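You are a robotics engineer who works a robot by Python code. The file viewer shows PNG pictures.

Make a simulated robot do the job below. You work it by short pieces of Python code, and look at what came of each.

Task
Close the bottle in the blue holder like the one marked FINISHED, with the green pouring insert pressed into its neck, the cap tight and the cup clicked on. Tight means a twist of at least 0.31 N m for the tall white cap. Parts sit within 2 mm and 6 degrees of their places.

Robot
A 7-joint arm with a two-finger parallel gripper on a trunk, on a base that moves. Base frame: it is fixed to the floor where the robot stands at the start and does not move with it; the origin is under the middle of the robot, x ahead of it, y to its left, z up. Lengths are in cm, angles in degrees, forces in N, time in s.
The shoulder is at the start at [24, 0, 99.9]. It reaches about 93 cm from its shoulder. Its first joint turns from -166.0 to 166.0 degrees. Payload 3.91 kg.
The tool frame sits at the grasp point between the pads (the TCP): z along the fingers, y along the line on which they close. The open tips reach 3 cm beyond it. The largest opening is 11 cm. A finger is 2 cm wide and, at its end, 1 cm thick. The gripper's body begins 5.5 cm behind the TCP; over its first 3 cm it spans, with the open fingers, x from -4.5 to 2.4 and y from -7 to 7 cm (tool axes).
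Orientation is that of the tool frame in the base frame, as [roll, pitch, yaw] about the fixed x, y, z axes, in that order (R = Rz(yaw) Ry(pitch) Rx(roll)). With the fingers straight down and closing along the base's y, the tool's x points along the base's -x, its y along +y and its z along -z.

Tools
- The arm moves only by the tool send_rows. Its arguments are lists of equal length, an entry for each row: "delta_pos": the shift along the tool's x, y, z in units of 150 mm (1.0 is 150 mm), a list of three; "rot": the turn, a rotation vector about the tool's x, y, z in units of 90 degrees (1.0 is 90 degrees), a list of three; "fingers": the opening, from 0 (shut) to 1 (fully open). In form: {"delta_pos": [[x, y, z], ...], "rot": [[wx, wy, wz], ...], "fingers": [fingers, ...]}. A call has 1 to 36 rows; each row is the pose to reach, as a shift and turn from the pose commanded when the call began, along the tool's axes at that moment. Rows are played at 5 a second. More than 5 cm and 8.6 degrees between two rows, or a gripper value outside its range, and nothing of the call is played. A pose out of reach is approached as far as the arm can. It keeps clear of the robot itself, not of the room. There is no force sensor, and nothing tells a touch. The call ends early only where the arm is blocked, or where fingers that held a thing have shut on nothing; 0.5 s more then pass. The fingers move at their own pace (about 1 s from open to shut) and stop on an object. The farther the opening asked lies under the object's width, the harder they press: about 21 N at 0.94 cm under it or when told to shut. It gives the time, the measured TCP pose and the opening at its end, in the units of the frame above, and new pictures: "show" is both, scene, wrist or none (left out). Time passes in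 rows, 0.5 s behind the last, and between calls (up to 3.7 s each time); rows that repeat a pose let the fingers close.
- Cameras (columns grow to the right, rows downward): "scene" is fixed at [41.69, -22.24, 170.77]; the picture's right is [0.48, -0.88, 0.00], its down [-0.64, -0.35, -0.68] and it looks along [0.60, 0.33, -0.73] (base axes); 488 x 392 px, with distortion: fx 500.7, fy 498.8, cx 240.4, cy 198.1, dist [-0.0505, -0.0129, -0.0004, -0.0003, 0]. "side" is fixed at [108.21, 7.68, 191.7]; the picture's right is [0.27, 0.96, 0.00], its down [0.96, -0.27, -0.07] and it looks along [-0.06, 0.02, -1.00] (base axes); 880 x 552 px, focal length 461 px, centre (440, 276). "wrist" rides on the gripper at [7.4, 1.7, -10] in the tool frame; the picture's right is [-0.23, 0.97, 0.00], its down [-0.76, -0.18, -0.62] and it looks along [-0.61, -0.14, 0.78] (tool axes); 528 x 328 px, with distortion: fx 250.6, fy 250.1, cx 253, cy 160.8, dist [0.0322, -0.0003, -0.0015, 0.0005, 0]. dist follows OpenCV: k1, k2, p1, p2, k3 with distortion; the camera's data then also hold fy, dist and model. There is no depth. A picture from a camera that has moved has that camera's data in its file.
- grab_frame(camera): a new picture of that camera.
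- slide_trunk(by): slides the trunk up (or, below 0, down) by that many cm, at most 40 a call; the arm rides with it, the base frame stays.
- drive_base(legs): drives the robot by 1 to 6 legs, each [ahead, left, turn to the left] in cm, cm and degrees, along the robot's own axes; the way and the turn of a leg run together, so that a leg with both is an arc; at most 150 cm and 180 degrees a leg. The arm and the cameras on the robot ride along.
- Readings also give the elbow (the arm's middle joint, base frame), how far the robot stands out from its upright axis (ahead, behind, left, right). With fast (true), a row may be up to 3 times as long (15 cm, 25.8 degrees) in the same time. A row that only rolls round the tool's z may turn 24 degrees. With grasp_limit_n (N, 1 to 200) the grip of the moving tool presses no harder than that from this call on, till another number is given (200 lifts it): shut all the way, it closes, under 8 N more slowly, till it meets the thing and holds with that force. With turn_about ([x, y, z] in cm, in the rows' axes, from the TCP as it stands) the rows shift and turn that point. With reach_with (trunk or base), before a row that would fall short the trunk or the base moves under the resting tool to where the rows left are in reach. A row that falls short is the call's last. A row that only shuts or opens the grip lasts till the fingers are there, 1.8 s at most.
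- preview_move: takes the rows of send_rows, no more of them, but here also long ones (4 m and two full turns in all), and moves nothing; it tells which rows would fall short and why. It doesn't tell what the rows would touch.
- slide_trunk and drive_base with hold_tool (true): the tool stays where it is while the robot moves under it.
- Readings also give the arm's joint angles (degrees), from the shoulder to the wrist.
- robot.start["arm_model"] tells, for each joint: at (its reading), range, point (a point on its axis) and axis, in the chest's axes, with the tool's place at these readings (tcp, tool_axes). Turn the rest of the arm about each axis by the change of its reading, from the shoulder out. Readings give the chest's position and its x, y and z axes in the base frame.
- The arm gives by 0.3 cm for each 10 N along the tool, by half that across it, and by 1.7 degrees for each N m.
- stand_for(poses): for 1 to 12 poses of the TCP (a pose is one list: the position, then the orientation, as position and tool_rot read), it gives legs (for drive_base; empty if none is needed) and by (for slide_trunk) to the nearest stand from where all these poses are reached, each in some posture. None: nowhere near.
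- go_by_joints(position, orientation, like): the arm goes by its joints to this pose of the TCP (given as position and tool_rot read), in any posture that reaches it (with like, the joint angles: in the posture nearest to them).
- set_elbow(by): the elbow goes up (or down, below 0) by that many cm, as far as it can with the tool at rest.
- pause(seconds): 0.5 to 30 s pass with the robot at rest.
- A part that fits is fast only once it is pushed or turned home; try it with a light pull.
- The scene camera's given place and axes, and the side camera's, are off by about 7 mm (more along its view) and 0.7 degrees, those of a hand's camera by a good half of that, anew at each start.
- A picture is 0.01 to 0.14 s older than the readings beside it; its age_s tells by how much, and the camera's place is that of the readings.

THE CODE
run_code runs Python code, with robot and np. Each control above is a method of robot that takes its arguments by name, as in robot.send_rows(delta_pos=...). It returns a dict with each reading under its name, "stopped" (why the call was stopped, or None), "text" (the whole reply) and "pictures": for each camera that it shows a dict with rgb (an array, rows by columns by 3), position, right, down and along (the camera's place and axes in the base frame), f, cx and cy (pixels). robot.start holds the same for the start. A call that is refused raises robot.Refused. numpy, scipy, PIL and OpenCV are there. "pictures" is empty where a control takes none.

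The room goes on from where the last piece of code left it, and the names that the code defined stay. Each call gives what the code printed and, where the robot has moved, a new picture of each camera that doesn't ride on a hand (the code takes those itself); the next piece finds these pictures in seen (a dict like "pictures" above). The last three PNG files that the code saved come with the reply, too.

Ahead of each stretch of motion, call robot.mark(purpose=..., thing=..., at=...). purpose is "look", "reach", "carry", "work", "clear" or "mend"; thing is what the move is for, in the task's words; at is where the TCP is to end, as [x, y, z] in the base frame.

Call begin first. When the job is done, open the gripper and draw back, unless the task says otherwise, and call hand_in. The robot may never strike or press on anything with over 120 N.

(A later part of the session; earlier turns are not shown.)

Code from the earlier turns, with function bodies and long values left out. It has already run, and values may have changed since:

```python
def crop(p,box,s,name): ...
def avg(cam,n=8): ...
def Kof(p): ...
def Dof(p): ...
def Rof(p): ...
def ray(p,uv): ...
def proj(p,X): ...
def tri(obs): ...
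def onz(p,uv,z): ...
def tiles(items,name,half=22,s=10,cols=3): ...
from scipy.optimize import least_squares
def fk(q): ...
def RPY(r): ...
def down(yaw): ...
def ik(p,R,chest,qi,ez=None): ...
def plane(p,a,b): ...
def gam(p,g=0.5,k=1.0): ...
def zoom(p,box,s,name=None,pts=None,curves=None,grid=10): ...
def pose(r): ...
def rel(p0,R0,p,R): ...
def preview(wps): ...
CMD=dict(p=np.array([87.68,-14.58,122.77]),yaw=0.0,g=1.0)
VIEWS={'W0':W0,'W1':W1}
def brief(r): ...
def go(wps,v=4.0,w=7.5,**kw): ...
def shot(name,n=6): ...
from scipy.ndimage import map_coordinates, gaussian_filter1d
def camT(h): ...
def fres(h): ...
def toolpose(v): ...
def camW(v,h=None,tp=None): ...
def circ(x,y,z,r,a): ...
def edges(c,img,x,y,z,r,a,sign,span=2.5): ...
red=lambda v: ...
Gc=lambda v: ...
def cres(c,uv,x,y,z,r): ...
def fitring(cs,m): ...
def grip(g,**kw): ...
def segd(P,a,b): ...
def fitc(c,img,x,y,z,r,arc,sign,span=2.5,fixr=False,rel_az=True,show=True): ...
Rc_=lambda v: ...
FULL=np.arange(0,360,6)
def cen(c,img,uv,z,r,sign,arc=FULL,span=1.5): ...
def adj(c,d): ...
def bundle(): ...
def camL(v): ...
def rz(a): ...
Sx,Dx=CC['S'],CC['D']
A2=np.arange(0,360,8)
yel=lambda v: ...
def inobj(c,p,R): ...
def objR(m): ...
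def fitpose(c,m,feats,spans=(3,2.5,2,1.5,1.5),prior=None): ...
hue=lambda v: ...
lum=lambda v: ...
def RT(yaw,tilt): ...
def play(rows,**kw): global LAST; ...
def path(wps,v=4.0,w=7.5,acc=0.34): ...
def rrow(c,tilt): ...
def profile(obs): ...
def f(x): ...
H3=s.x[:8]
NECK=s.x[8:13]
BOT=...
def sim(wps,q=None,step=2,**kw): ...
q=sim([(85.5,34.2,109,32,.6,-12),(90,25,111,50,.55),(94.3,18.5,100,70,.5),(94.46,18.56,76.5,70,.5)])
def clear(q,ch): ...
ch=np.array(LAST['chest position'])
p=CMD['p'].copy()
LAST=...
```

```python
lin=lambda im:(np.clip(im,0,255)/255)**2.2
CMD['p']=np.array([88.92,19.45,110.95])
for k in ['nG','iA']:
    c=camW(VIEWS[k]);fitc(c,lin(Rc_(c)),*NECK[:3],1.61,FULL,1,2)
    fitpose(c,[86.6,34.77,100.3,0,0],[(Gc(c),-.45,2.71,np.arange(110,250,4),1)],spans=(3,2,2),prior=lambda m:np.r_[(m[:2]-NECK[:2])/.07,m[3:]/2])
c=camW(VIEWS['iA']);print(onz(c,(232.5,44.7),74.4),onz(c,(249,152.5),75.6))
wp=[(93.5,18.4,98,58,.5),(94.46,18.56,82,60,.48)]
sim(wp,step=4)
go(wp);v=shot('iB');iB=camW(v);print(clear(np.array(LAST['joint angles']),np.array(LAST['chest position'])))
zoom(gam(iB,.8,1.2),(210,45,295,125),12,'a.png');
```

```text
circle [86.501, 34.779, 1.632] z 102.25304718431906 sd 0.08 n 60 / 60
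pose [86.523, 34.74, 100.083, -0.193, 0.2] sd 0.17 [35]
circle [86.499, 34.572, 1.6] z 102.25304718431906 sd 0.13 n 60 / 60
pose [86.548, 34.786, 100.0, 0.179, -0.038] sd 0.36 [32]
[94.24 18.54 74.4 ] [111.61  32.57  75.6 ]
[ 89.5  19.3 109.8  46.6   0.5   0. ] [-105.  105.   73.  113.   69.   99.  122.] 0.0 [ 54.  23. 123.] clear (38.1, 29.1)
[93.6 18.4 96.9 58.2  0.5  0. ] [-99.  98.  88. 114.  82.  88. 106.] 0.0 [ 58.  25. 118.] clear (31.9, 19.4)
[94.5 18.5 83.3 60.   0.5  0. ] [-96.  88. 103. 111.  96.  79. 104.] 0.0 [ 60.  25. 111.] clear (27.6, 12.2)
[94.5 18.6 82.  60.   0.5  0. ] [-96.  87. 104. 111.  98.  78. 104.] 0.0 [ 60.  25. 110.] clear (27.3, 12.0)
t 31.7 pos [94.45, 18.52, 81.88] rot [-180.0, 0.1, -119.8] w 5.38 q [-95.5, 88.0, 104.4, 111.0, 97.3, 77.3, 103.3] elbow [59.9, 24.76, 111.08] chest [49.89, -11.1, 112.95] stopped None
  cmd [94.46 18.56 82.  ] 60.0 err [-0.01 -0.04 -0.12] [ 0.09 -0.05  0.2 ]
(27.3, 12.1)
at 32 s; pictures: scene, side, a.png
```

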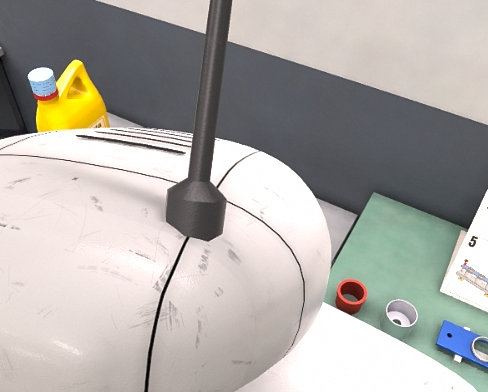

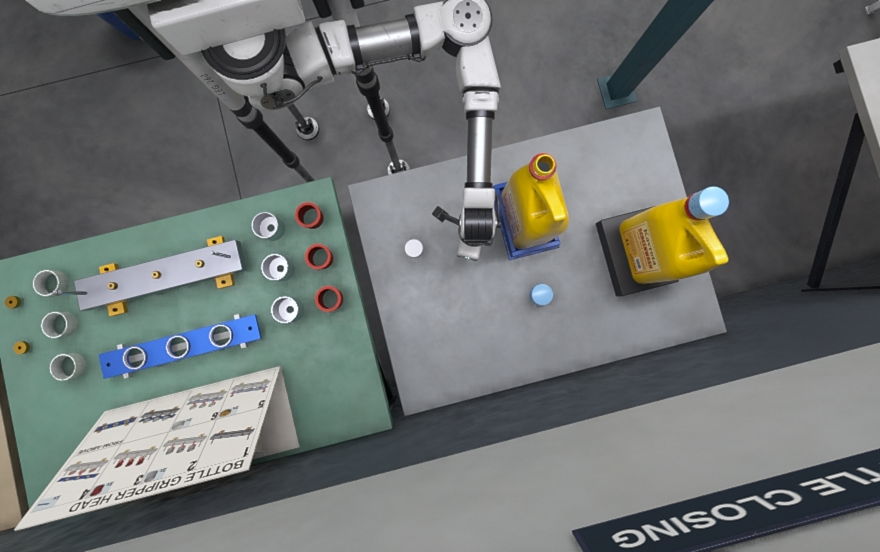

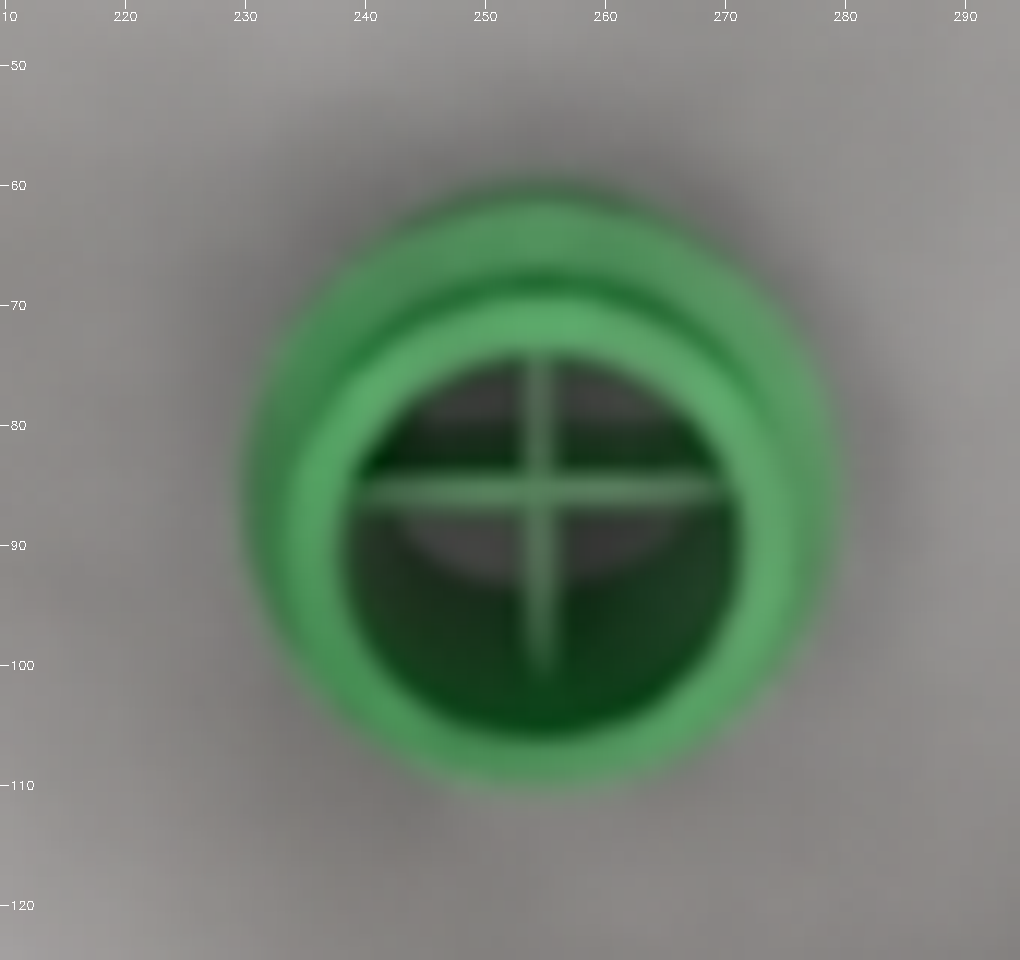

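```python
def multifit(feats,m,iters=5,span=2,prior=None):
    """feats: (cam,img,zi,ri,arc,sign,weight); m: x,y,then z and r parameters"""
    m=np.array(m,float)
    for it in range(iters):
        E=[]
        for c,img,zi,ri,arc,sg,wt in feats:
            az=np.degrees(np.arctan2(m[1]-c['position'][1],m[0]-c['position'][0]))
            E.append((c,edges(c,img,m[0],m[1],m[zi],m[ri],az+np.asarray(arc),sg,span if it<2 else min(span,1.3)),zi,ri,wt))
        s=least_squares(lambda m:np.concatenate([wt*cres(c,uv,m[0],m[1],m[zi],m[ri]) for c,uv,zi,ri,wt in E]+([prior(m)] if prior else [])),m,loss='soft_l1',f_scale=.3);m=s.x
    print(m.round(3).tolist(),'sd',round(s.fun.std(),2),[len(e[1]) for e in E]);return m
X=onz(iB,(254.6,90),74.4);print(X)
g=lin(Gc(iB))
# x,y, ztop, zflange, zbottom, r_in, r_spout, r_flange
mi=multifit([(iB,g,2,5,FULL,1,1),(iB,g,2,6,np.r_[np.arange(110,251,5),np.arange(-25,26,5)],-1,1),(iB,g,3,7,np.arange(130,231,5),-1,1),(iB,lin(Rc_(iB)),3,7,np.r_[np.arange(60,100,5),np.arange(260,300,5)],1,1),(iB,Rc_(iB),4,5,np.r_[np.arange(12,48,4),np.arange(-48,-12,4)],-1,1)],
 [X[0],X[1],74.4,73.7,72.05,1.2,1.5,1.82],prior=lambda m:np.r_[(m[4]-72.05)*100])
INS=mi.copy()
cv=lambda c,m,dx=(0,0):[proj(c,circ(m[0]+dx[0],m[1]+dx[1],z,r,A2)) for z,r in ((m[2],m[6]),(m[3],m[7]),(m[4],1.5),(m[3],m[6]))]
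dx=onz(Sx,(188.5,270.7),mi[2])[:2]-mi[:2];print(dx)
zoom(Sx,(175,258,203,286),24,'a.png',curves=cv(Sx,mi,dx));zoom(gam(iB,.8,1.2),(220,52,290,118),12,'b.png',curves=cv(iB,mi));
```

```text
[94.29 18.48 74.4 ]
[94.336, 18.514, 74.437, 73.865, 72.05, 1.231, 1.511, 1.842] sd 0.27 [60, 40, 21, 16, 18]
[0.14 0.03]
at 32 s; pictures: a.png, b.png
```

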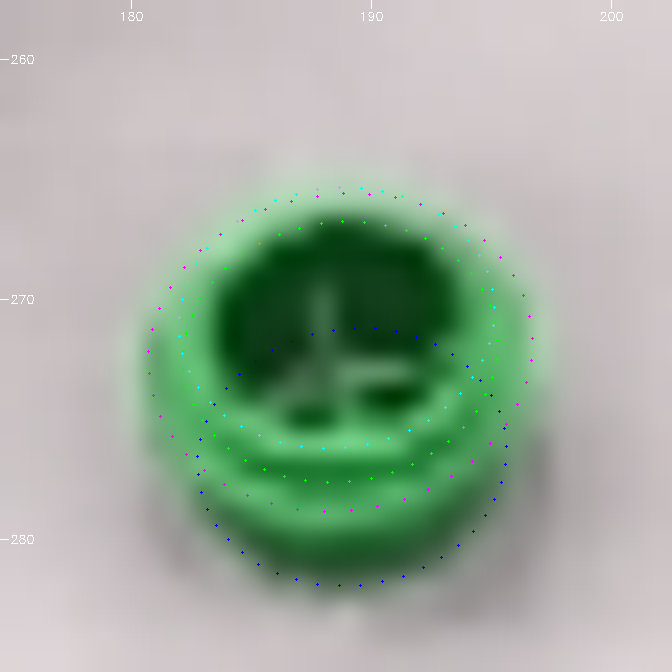

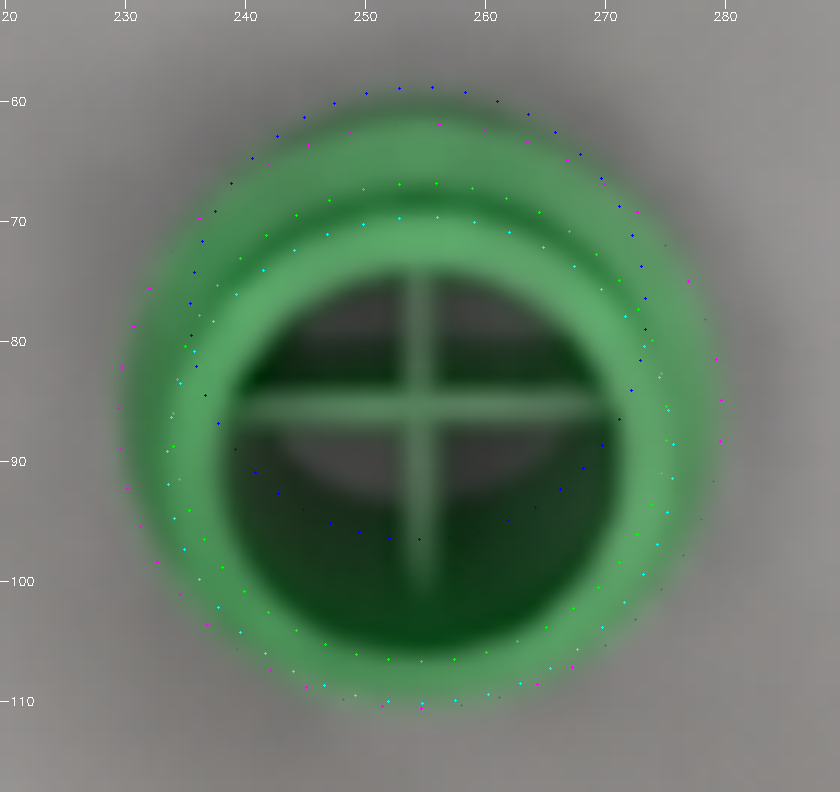

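```python
bias=toolpose(VIEWS['iB'])[0]-CMD['p'];print(bias)
robot.mark(purpose='reach',thing='green pouring insert',at=[94.3,18.5,76.95])
go([(94.34-bias[0],18.51-bias[1],77.03,60,.39)],v=2.5);v=shot('iC');iC=camW(v);print(toolpose(v)[0])
def insf(c):
    g=lin(Gc(c));return [(c,g,2,5,FULL,1,1),(c,g,2,6,np.r_[np.arange(120,241,5),np.arange(-25,26,5)],-1,1),(c,g,3,7,np.arange(130,231,5),-1,1)]
mi=multifit(insf(iB)+insf(iC),INS,prior=lambda m:np.r_[(m[4]-72.05)*100,(m[7]/m[5]-1.842/1.231)*300])
zoom(gam(iC,.8,1.3),(195,70,315,170),10,'a.png',curves=cv(iC,mi));
```

```text
[-0.04  0.02 -0.12]
t 33.0 pos [94.35, 18.39, 76.94] rot [179.9, 0.0, -119.9] w 4.45 q [-94.4, 84.5, 109.3, 108.3, 101.8, 73.6, 103.4] elbow [60.72, 24.99, 108.28] chest [49.89, -11.1, 112.95] stopped None
  cmd [94.38 18.49 77.03] 60.0 err [-0.03 -0.1  -0.09] [0.05 0.09 0.1 ]
[94.31 18.48 76.92]
[94.411, 18.582, 74.201, 73.616, 72.05, 1.251, 1.528, 1.872] sd 0.25 [60, 35, 21, 60, 25, 20]
at 33 s; pictures: scene, side, a.png
```

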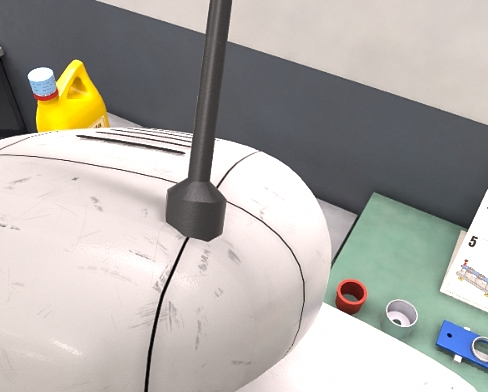

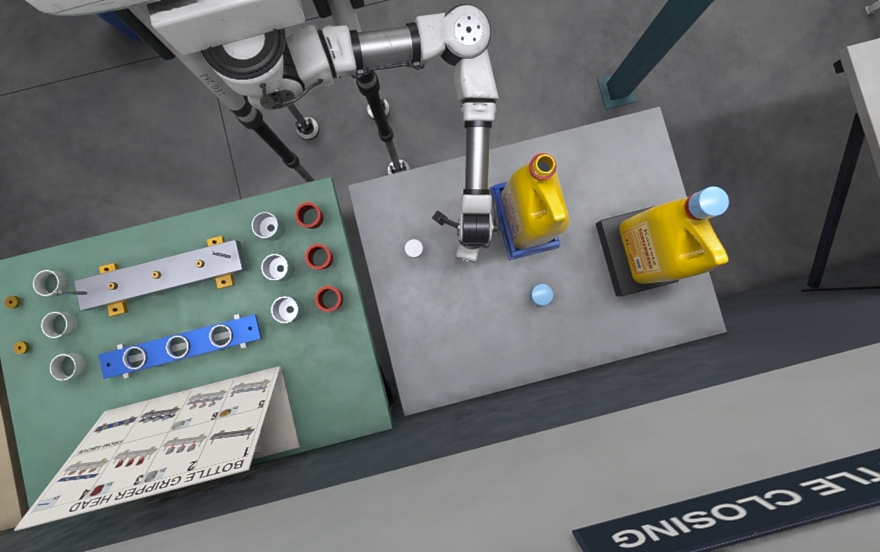

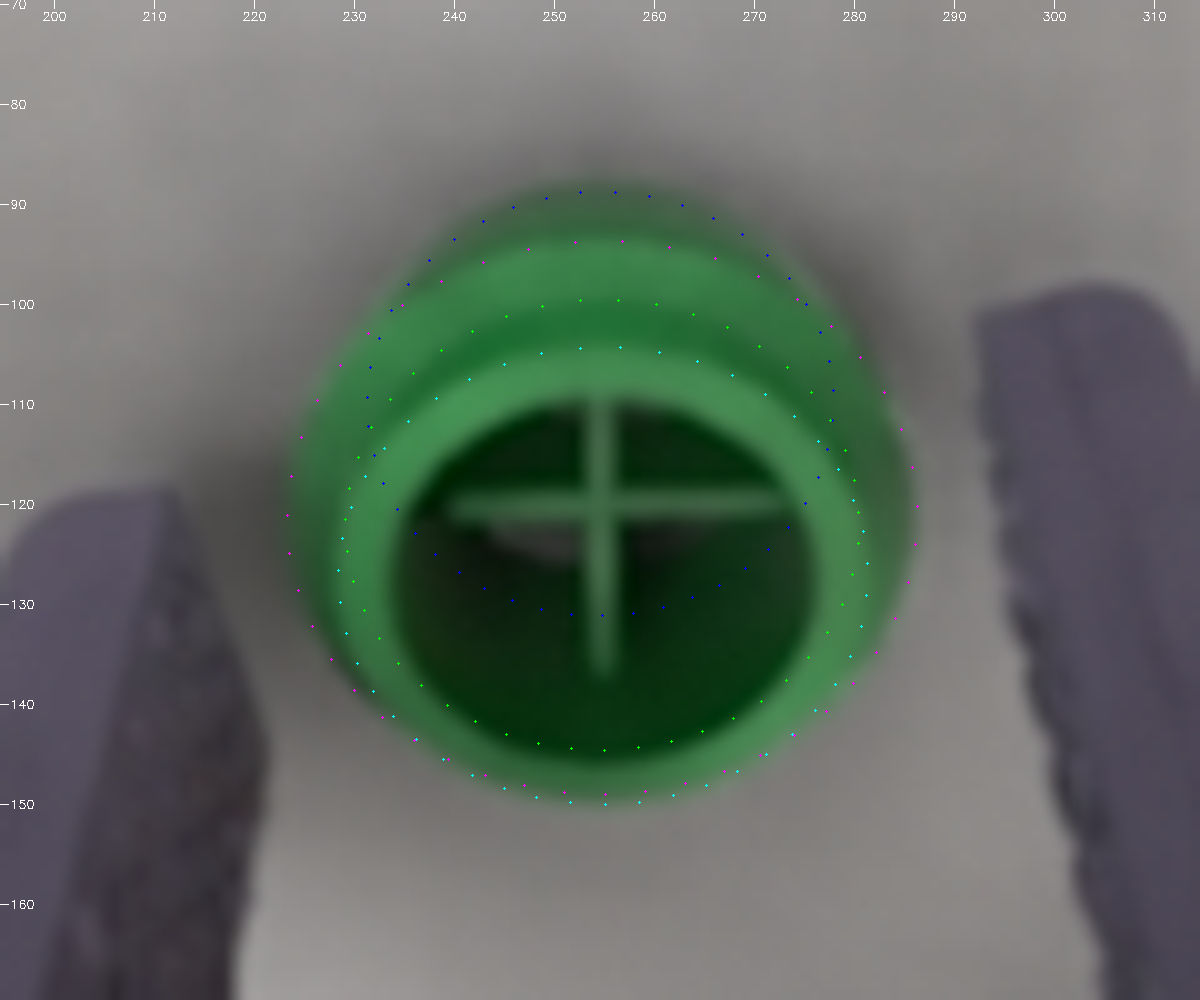

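```python
p=CMD['p']+[.04,.06,0]
play([[*p,60,.29],[*p,60,.29],[*p,60,.29],[p[0],p[1],p[2]-.22,60,.29],[p[0],p[1],p[2]-.22,60,0]]);v=shot('iD');iD=camW(v);print(toolpose(v)[0])
ri,rs,rf=1.241,1.52,1.857
def inspose(k,m0=(0,0,-2.5,0,0)):
    L=camL(VIEWS[k]);g=lin(Gc(L))
    return fitpose(L,m0,[(g,0,ri,FULL,1),(g,0,rs,np.r_[np.arange(120,241,5),np.arange(-25,26,5)],-1),(g,-.58,rf,np.arange(130,231,5),-1)],spans=(2.5,2,1.5,1.3))
m=inspose('iD')
zoom(gam(iD,.8,1.3),(195,70,315,170),10,'a.png');
```

```text
t 34.5 pos [94.35, 18.64, 76.9] rot [179.9, 0.1, -119.9] w 2.9 q [-94.4, 84.4, 109.4, 108.1, 101.8, 73.5, 103.5] elbow [60.72, 24.99, 108.28] chest [49.89, -11.1, 112.95] stopped None
  cmd [94.42 18.55 76.81] 60.0 err [-0.07  0.09  0.09] [0.14 0.04 0.1 ]
[94.42 18.61 76.89]
pose [0.051, -0.025, -2.533, 0.759, -0.405] sd 0.22 [54, 25, 17]
at 35 s; pictures: scene, side, a.png
```

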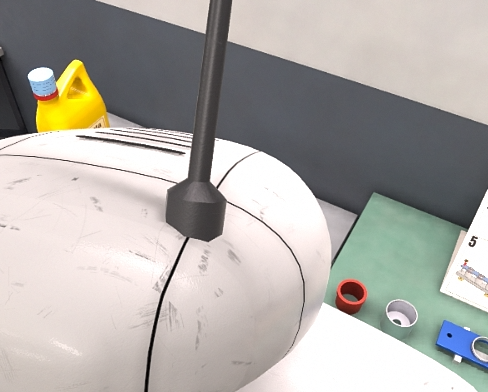

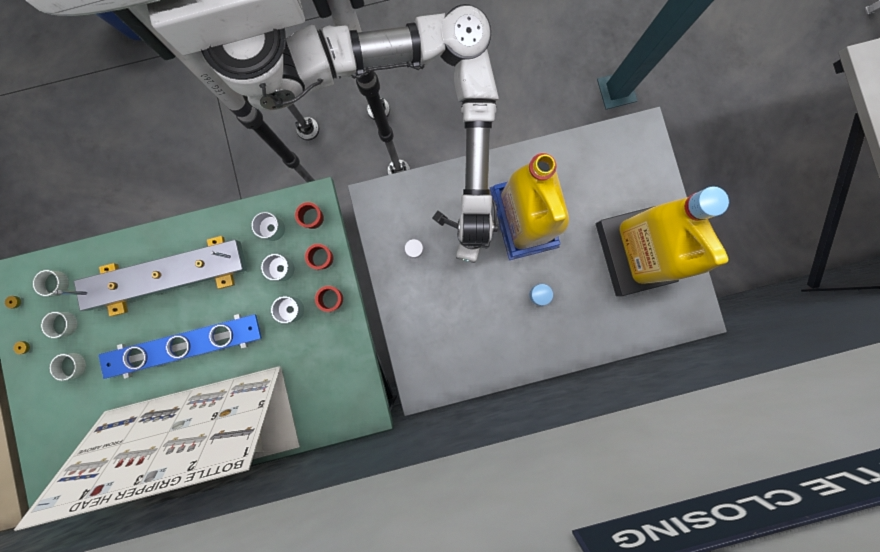

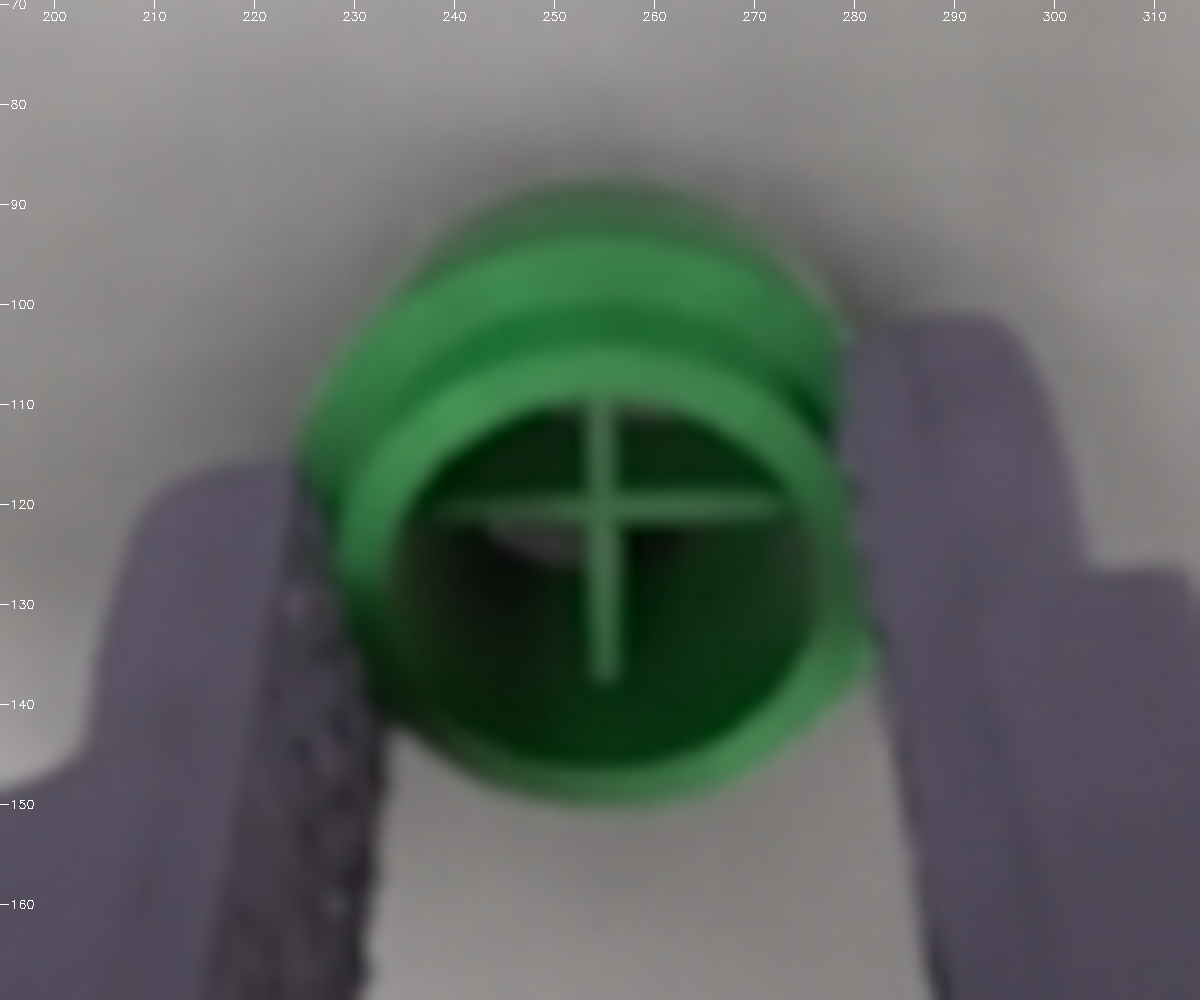

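```python
ri,rs,rf=1.231,1.508,1.842
robot.mark(purpose='carry',thing='green pouring insert',at=[86.55,34.75,105.5])
wp=[(94.2,18.8,86,60,0),(92.5,21,106,52,0),(89,29,112.5,42,0),(86.7,34.3,111.5,40,0),(86.55,34.72,108.4,40,0)]
sim(wp,step=5)
go(wp);v=shot('iE');iE=camW(v);p_,R_=toolpose(v);print(p_)
m=inspose('iE');print('insert bottom world',p_+R_@down(0).T@(m[:3]+objR(m)@[0,0,-2.4]))
nk=fitc(iE,lin(Rc_(iE)),*NECK[:3],1.615,np.arange(115,246,4),1,2.5,fixr=True);fitc(iE,lin(Rc_(iE)),*NECK[:3],1.615,np.arange(115,246,4),1,2.5)
fitc(iE,lin(Rc_(iE)),*NECK[:3],1.843,np.arange(115,246,4),-1,2,fixr=True)
zoom(gam(iE,.8,1.3),(200,45,310,160),9,'a.png',curves=[proj(iE,circ(nk[0],nk[1],102.25,1.615,A2))]);
```

```text
[94.4 18.6 78.1 60.   0.   0. ] [-95.  85. 108. 109. 101.  74. 104.] 0.0 [ 60.  25. 109.] clear (26.4, 11.8)
[93.7 19.4 96.  57.7  0.   0. ] [-99.  98.  90. 113.  82.  87. 108.] 0.0 [ 58.  25. 118.] clear (32.0, 18.3)
[ 89.9  26.8 111.9  43.8   0.    0. ] [-104.  106.   75.   99.   71.  102.  137.] 0.0 [ 55.  23. 124.] clear (37.9, 28.8)
[ 86.6  34.7 108.4  40.    0.    0. ] [-107.  102.   78.   91.   77.  101.  153.] 0.0 [ 53.  23. 121.] clear (37.9, 25.3)
t 37.9 pos [86.48, 34.59, 108.39] rot [-179.7, -0.1, -139.9] w 2.9 q [-106.8, 101.6, 77.5, 91.5, 77.6, 102.0, 152.7] elbow [52.91, 23.63, 120.72] chest [49.84, -11.01, 112.63] stopped None
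  cmd [ 86.55  34.72 108.4 ] 40.0 err [-0.07 -0.13 -0.01] [-0.29 -0.12  0.1 ]
[ 86.42  34.58 108.36]
pose [0.031, -0.022, -2.495, 0.715, -0.935] sd 0.39 [59, 25, 13]
insert bottom world [ 86.48  34.61 103.47]
circle [86.428, 34.687, 1.615] z 102.25304718431906 sd 0.07 n 33 / 33
circle [86.436, 34.691, 1.622] z 102.25304718431906 sd 0.08 n 33 / 33
circle [86.484, 34.706, 1.843] z 102.25304718431906 sd 0.19 n 24 / 33
at 38 s; pictures: scene, side, a.png
```

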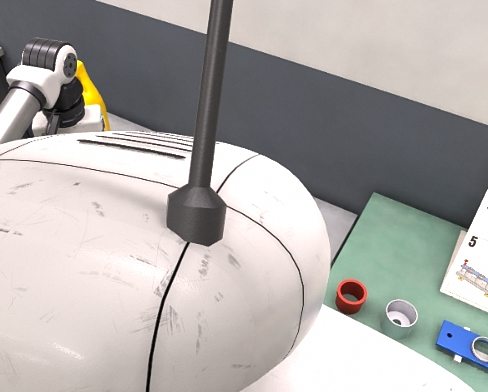

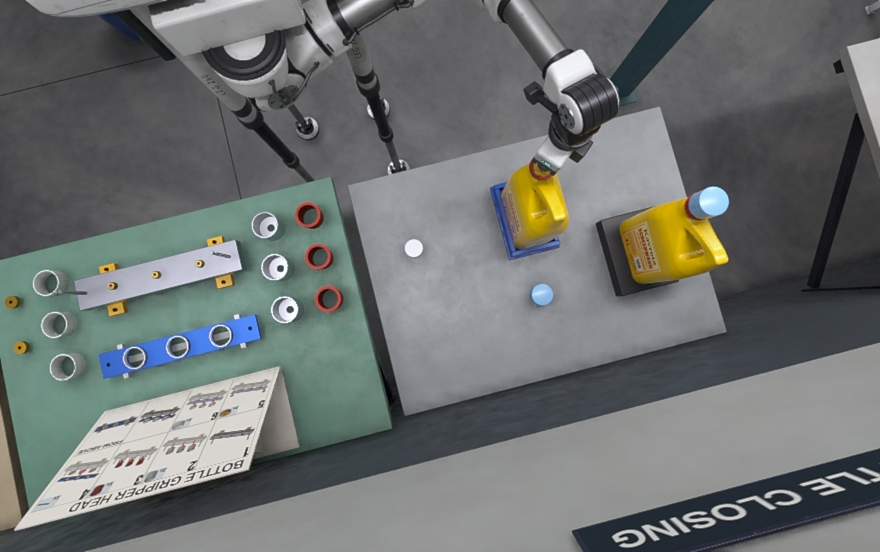

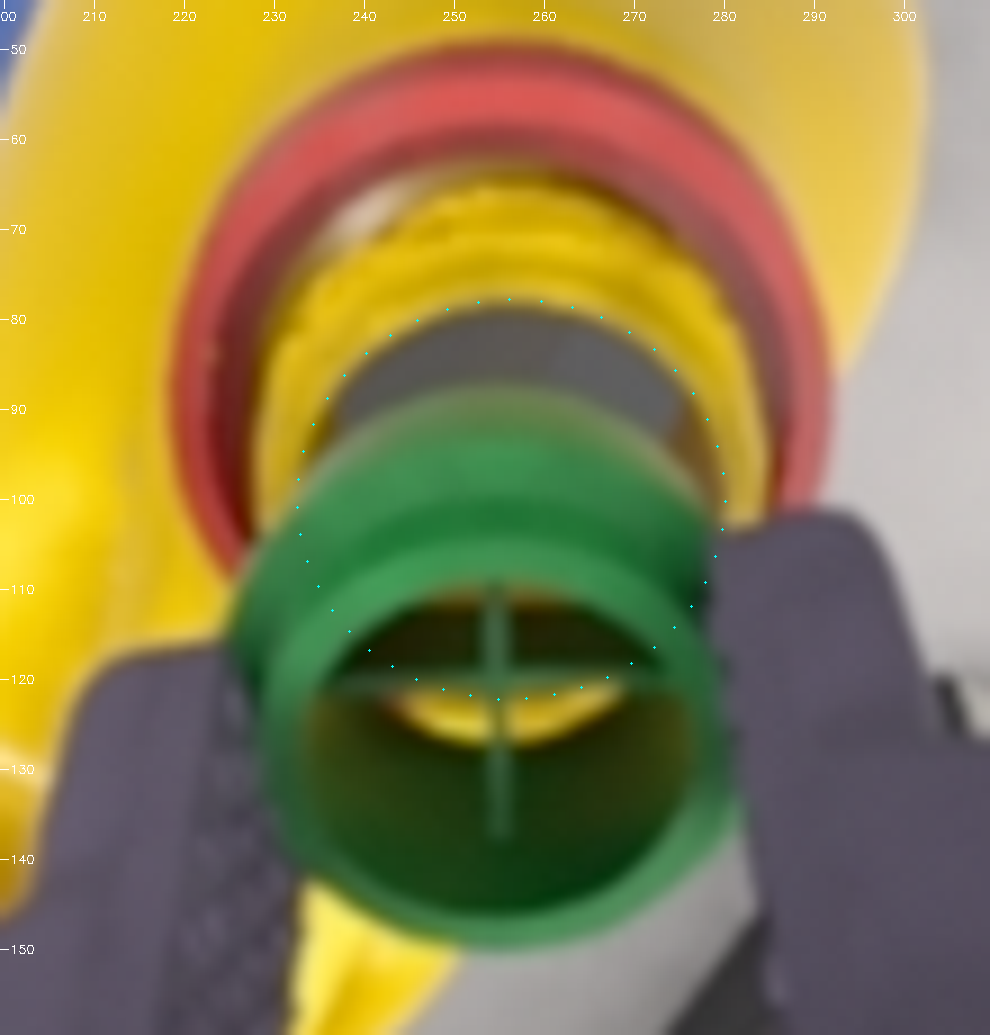

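```python
xy=CMD['p'][:2]+[0,.11]
play([[*xy,z,40,0] for z in (108.0,107.5,107.1,106.75,106.45)]);v=shot('iF');iF=camW(v);print(toolpose(v)[0])
m=inspose('iF')
zoom(gam(iF,.8,1.3),(200,45,310,160),9,'a.png');
```

```text
t 39.2 pos [86.57, 34.84, 106.47] rot [-179.7, -0.1, -139.9] w 2.9 q [-107.0, 100.2, 78.8, 92.3, 78.9, 100.6, 152.6] elbow [53.02, 23.74, 119.59] chest [49.84, -11.02, 112.63] stopped None
  cmd [ 86.55  34.83 106.45] 40.0 err [0.02 0.01 0.02] [-0.29 -0.12  0.1 ]
[ 86.56  34.91 106.52]
pose [-0.012, -0.012, -2.419, 0.933, -0.114] sd 0.31 [58, 25, 17]
at 39 s; pictures: scene, side, a.png
```

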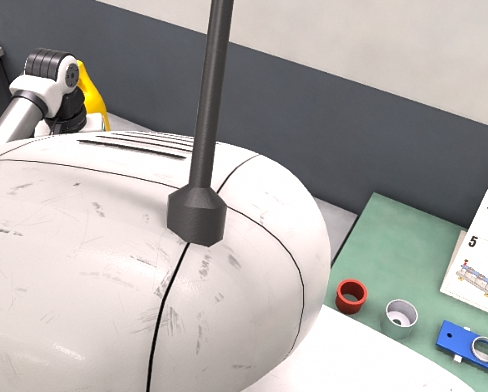

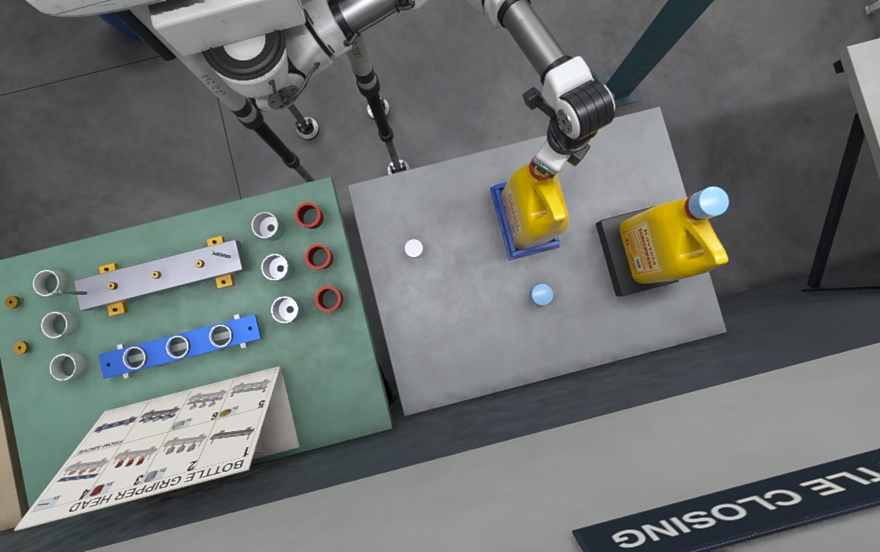

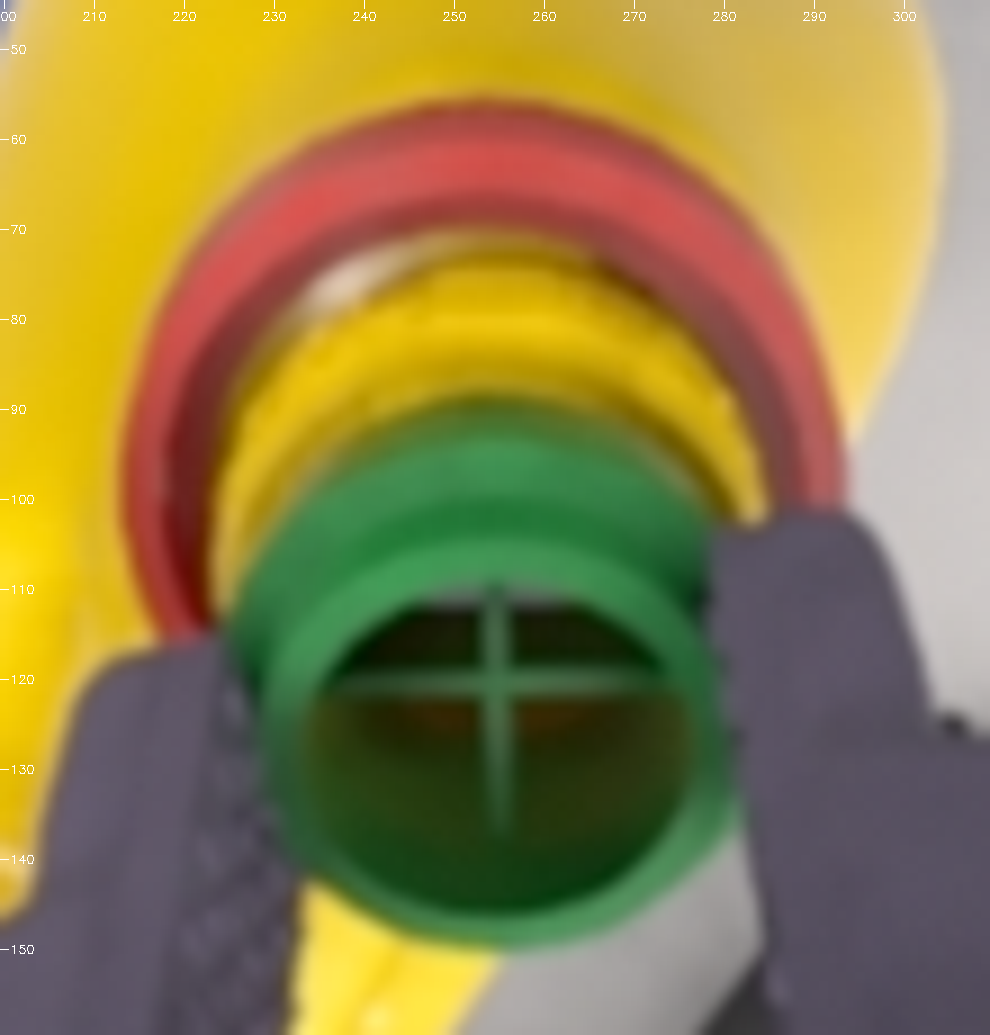

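```python
robot.mark(purpose='work',thing='green pouring insert',at=[86.55,34.78,105.45])
xy=CMD['p'][:2]+[0.01,-.04]
play([[*xy,z,40,0] for z in (106.1,105.7,105.35,105.0,104.75,104.5)]);v=shot('iG');iG=camW(v);print(toolpose(v)[0])
m=inspose('iG')
def ringchk(k):
    c=camW(VIEWS[k]);return fitpose(c,[86.53,34.75,100.1,0,0],[(Gc(c),-.45,2.71,np.arange(115,246,4),1)],spans=(3,2,2),prior=lambda m:np.r_[(m[:2]-[86.53,34.74])/.03,m[3:]/.1])
for k in ['nG','iE','iF','iG']: ringchk(k)
zoom(gam(iG,.8,1.3),(200,45,310,160),9,'a.png',curves=[proj(iG,circ(86.55,34.77,102.25,1.843,A2))]);
```

```text
t 40.6 pos [86.52, 34.79, 105.42] rot [180.0, 0.3, -139.8] w 2.9 q [-107.2, 99.3, 79.5, 93.3, 80.0, 99.6, 152.3] elbow [52.53, 24.08, 119.01] chest [49.93, -10.99, 112.74] stopped None
  cmd [ 86.56  34.79 104.5 ] 40.0 err [-0.04  0.    0.92] [ 0.19 -0.23  0.2 ]
[ 86.51  34.77 105.5 ]
pose [0.169, -0.052, -2.704, 0.331, -3.089] sd 0.37 [59, 25, 20]
pose [86.523, 34.739, 100.094, -0.0, 0.0] sd 0.12 [33]
pose [86.539, 34.657, 99.957, -0.0, -0.0] sd 0.46 [33]
pose [86.547, 34.75, 100.46, 0.001, -0.002] sd 0.28 [33]
pose [86.591, 34.717, 100.143, -0.0, -0.001] sd 0.38 [33]
at 41 s; pictures: scene, side, a.png
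```

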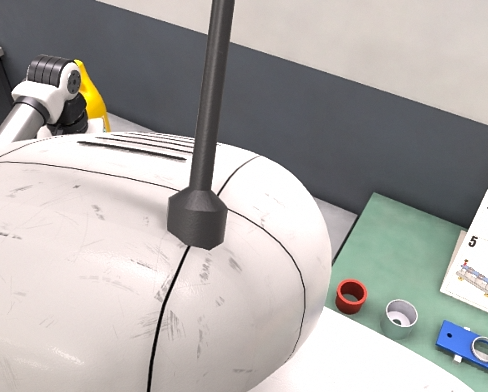

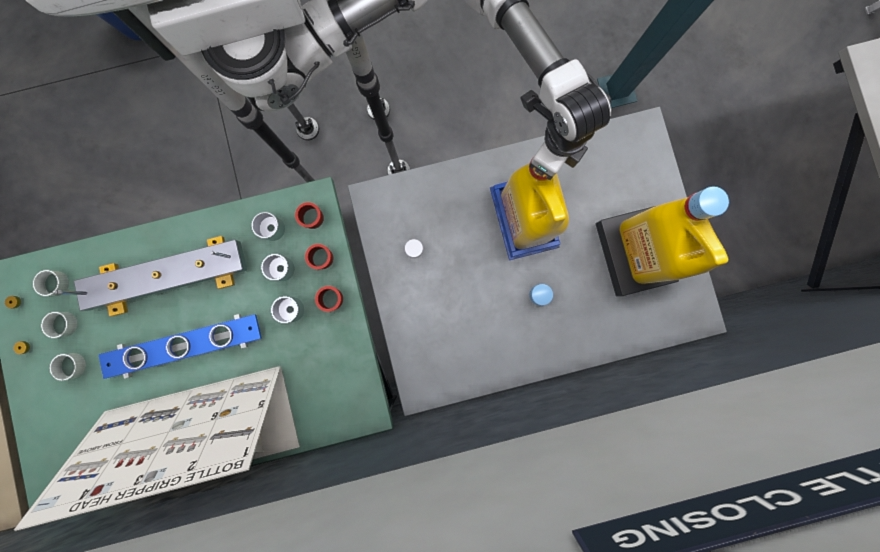

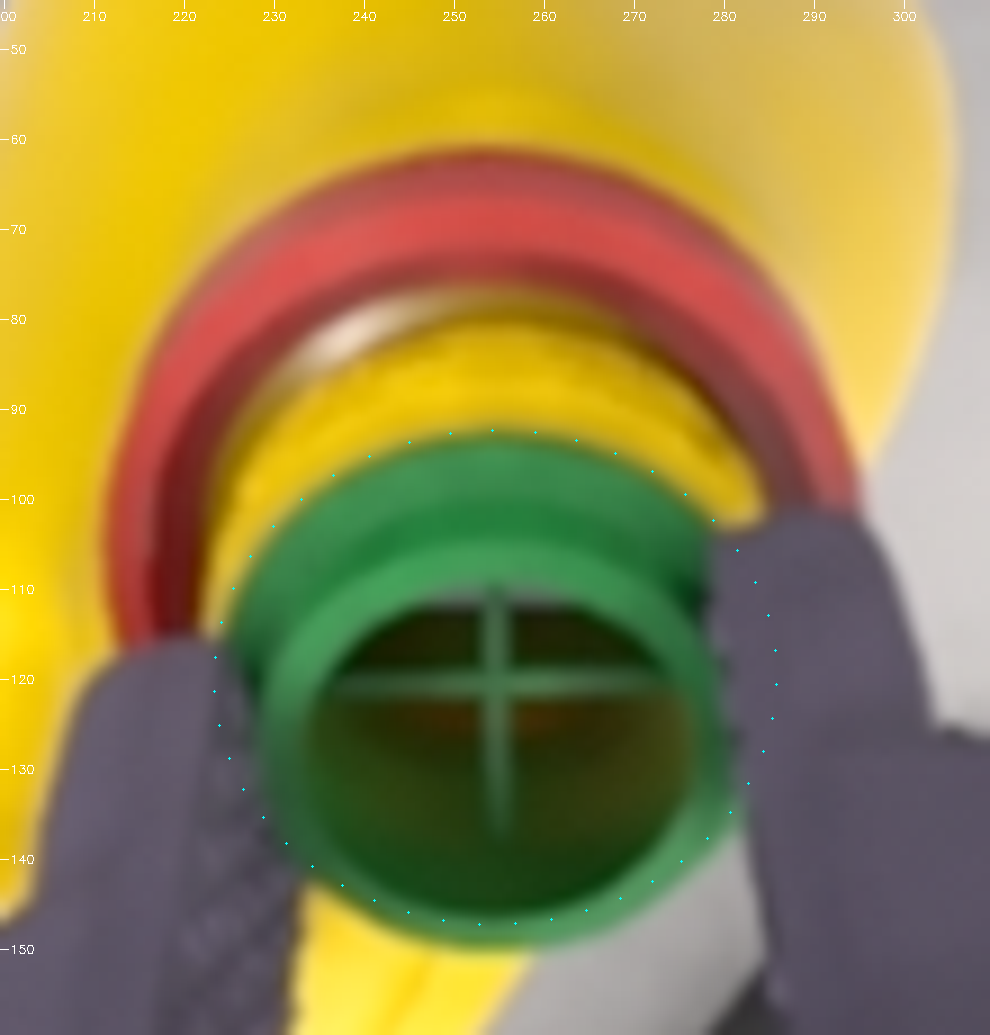

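```python
play([[*xy,z,40,0] for z in (105.1,105.5,105.75)]);v=shot('iH');iH=camW(v);print(toolpose(v)[0])
def ringv(k):
    c=VIEWS[k];col=gaussian_filter1d(np.interp(np.arange(40,100,.05),np.arange(328),Gc(c)[:,250:258].mean(1)),12,order=1);return round(40+.05*np.argmin(col[:700]),2)
print([(k,ringv(k)) for k in ['iE','iF','iG','iH']])
zoom(gam(iH,.8,1.3),(200,45,310,160),9,'a.png');
```

```text
t 41.4 pos [86.54, 34.81, 105.42] rot [-179.9, -0.2, -139.8] w 2.9 q [-107.2, 99.5, 79.4, 93.1, 79.6, 99.9, 152.3] elbow [52.63, 24.03, 119.26] chest [49.93, -10.96, 112.61] stopped None
  cmd [ 86.56  34.79 105.75] 40.0 err [-0.02  0.02 -0.33] [-0.21  0.09  0.2 ]
[ 86.55  34.86 105.49]
[('iE', np.float64(49.0)), ('iF', np.float64(55.5)), ('iG', np.float64(60.75)), ('iH', np.float64(61.05))]
at 41 s; pictures: scene, side, a.png
```

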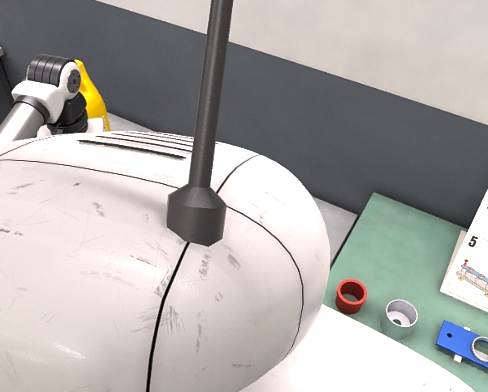

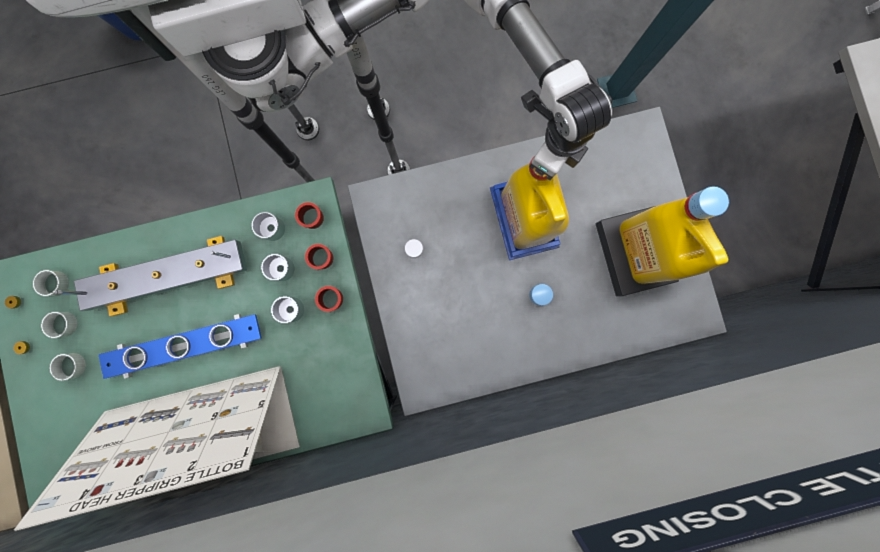

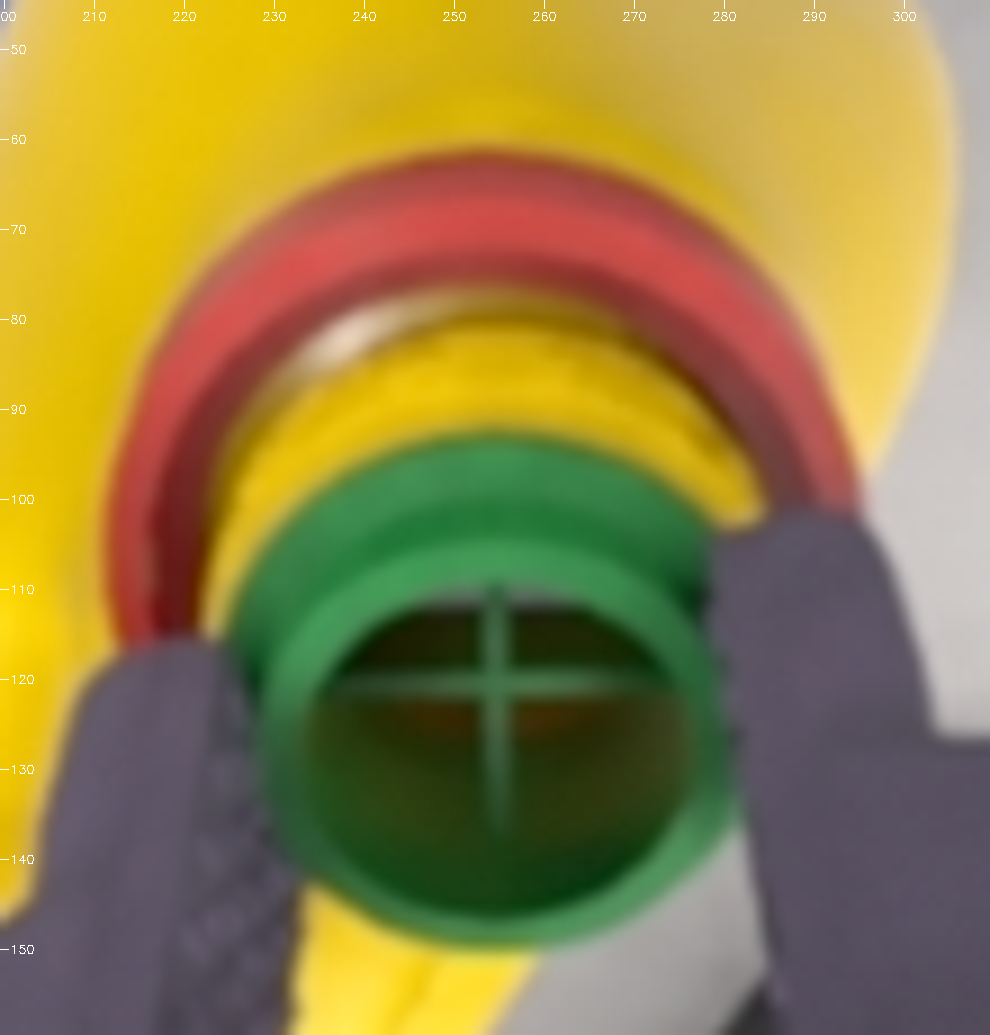

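```python
robot.mark(purpose='clear',thing='green pouring insert',at=[86.6,34.8,108])
play([[*xy,105.5,40,.42],[*xy,105.5,40,.45],[*xy,105.55,40,.45]])
assert LAST['gripper_width']>4.2
robot.mark(purpose='reach',thing='tall white cap',at=[91.9,4.6,75.9])
wp=[(86.8,33.5,109.5,50,.5),(90,17,106,105,.6),(91.7,6,93,155,.6),(91.9,4.6,82.5,180,.6)]
sim(wp,step=3,w=8.2)
go(wp,w=8.2);v=shot('cA');cA_=camW(v);print(toolpose(v)[0])
zoom(cA_,(200,40,310,140),9,'a.png');DnI=avg('side',6);crop(DnI,(515,140,575,200),12,'b.png')
```

```text
t 42.5 pos [86.51, 34.74, 105.66] rot [-179.9, -0.2, -139.8] w 4.92 q [-107.1, 99.5, 79.4, 93.0, 79.6, 100.0, 152.3] elbow [52.7, 23.81, 119.37] chest [49.89, -10.98, 112.66] stopped None
  cmd [ 86.56  34.79 105.55] 40.0 err [-0.05 -0.05  0.11] [-0.21  0.09  0.2 ]
[ 86.6  34.5 106.8  42.5   0.5   0. ] [-107.  101.   79.   93.   79.  101.  150.] 0.0 [ 53.  24. 120.] clear (37.3, 23.8)
[ 87.4  30.5 109.2  63.1   0.5   0. ] [-107.  104.   77.   98.   74.  100.  123.] 0.0 [ 53.  23. 122.] clear (38.7, 26.4)
[ 88.9  22.7 107.8  86.5   0.6   0. ] [-107.  107.   78.  110.   70.   95.   88.] 0.0 [ 53.  23. 124.] clear (39.5, 27.0)
[ 90.2  15.8 105.4 109.8   0.6   0. ] [-105.  111.   81.  119.   67.   88.   55.] 0.0 [ 55.  22. 126.] clear (39.5, 28.0)
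[ 91.2   9.7 100.  133.2   0.6   0. ] [-100.  113.   88.  127.   70.   78.   21.] 0.0 [ 58.  22. 127.] clear (37.7, 27.7)
[ 91.7   5.9  92.5 156.5   0.6   0. ] [-92. 111.  99. 131.  80.  69. -12.] 0.0 [ 62.  23. 125.] clear (33.4, 25.5)
[ 91.9   4.6  83.7 177.4   0.6   0. ] [-86. 104. 112. 130.  93.  64. -40.] 0.0 [ 66.  24. 120.] clear (27.4, 21.6)
[ 91.9   4.6  82.5 180.    0.6   0. ] [-85. 103. 114. 130.  95.  64. -43.] 0.0 [ 66.  24. 119.] clear (26.5, 21.1)
t 47.0 pos [91.99, 4.68, 82.56] rot [179.9, -0.4, 0.2] w 6.7 q [-86.5, 99.5, 112.3, 129.9, 97.1, 66.5, -43.1] elbow [65.66, 24.43, 117.7] chest [49.93, -10.98, 112.9] stopped None
  cmd [91.9  4.6 82.5] 180.0 err [0.09 0.08 0.06] [-0.1 -0.4  0.2]
[91.95  4.68 82.58]
at 47 s; pictures: scene, side, a.png, b.png
```

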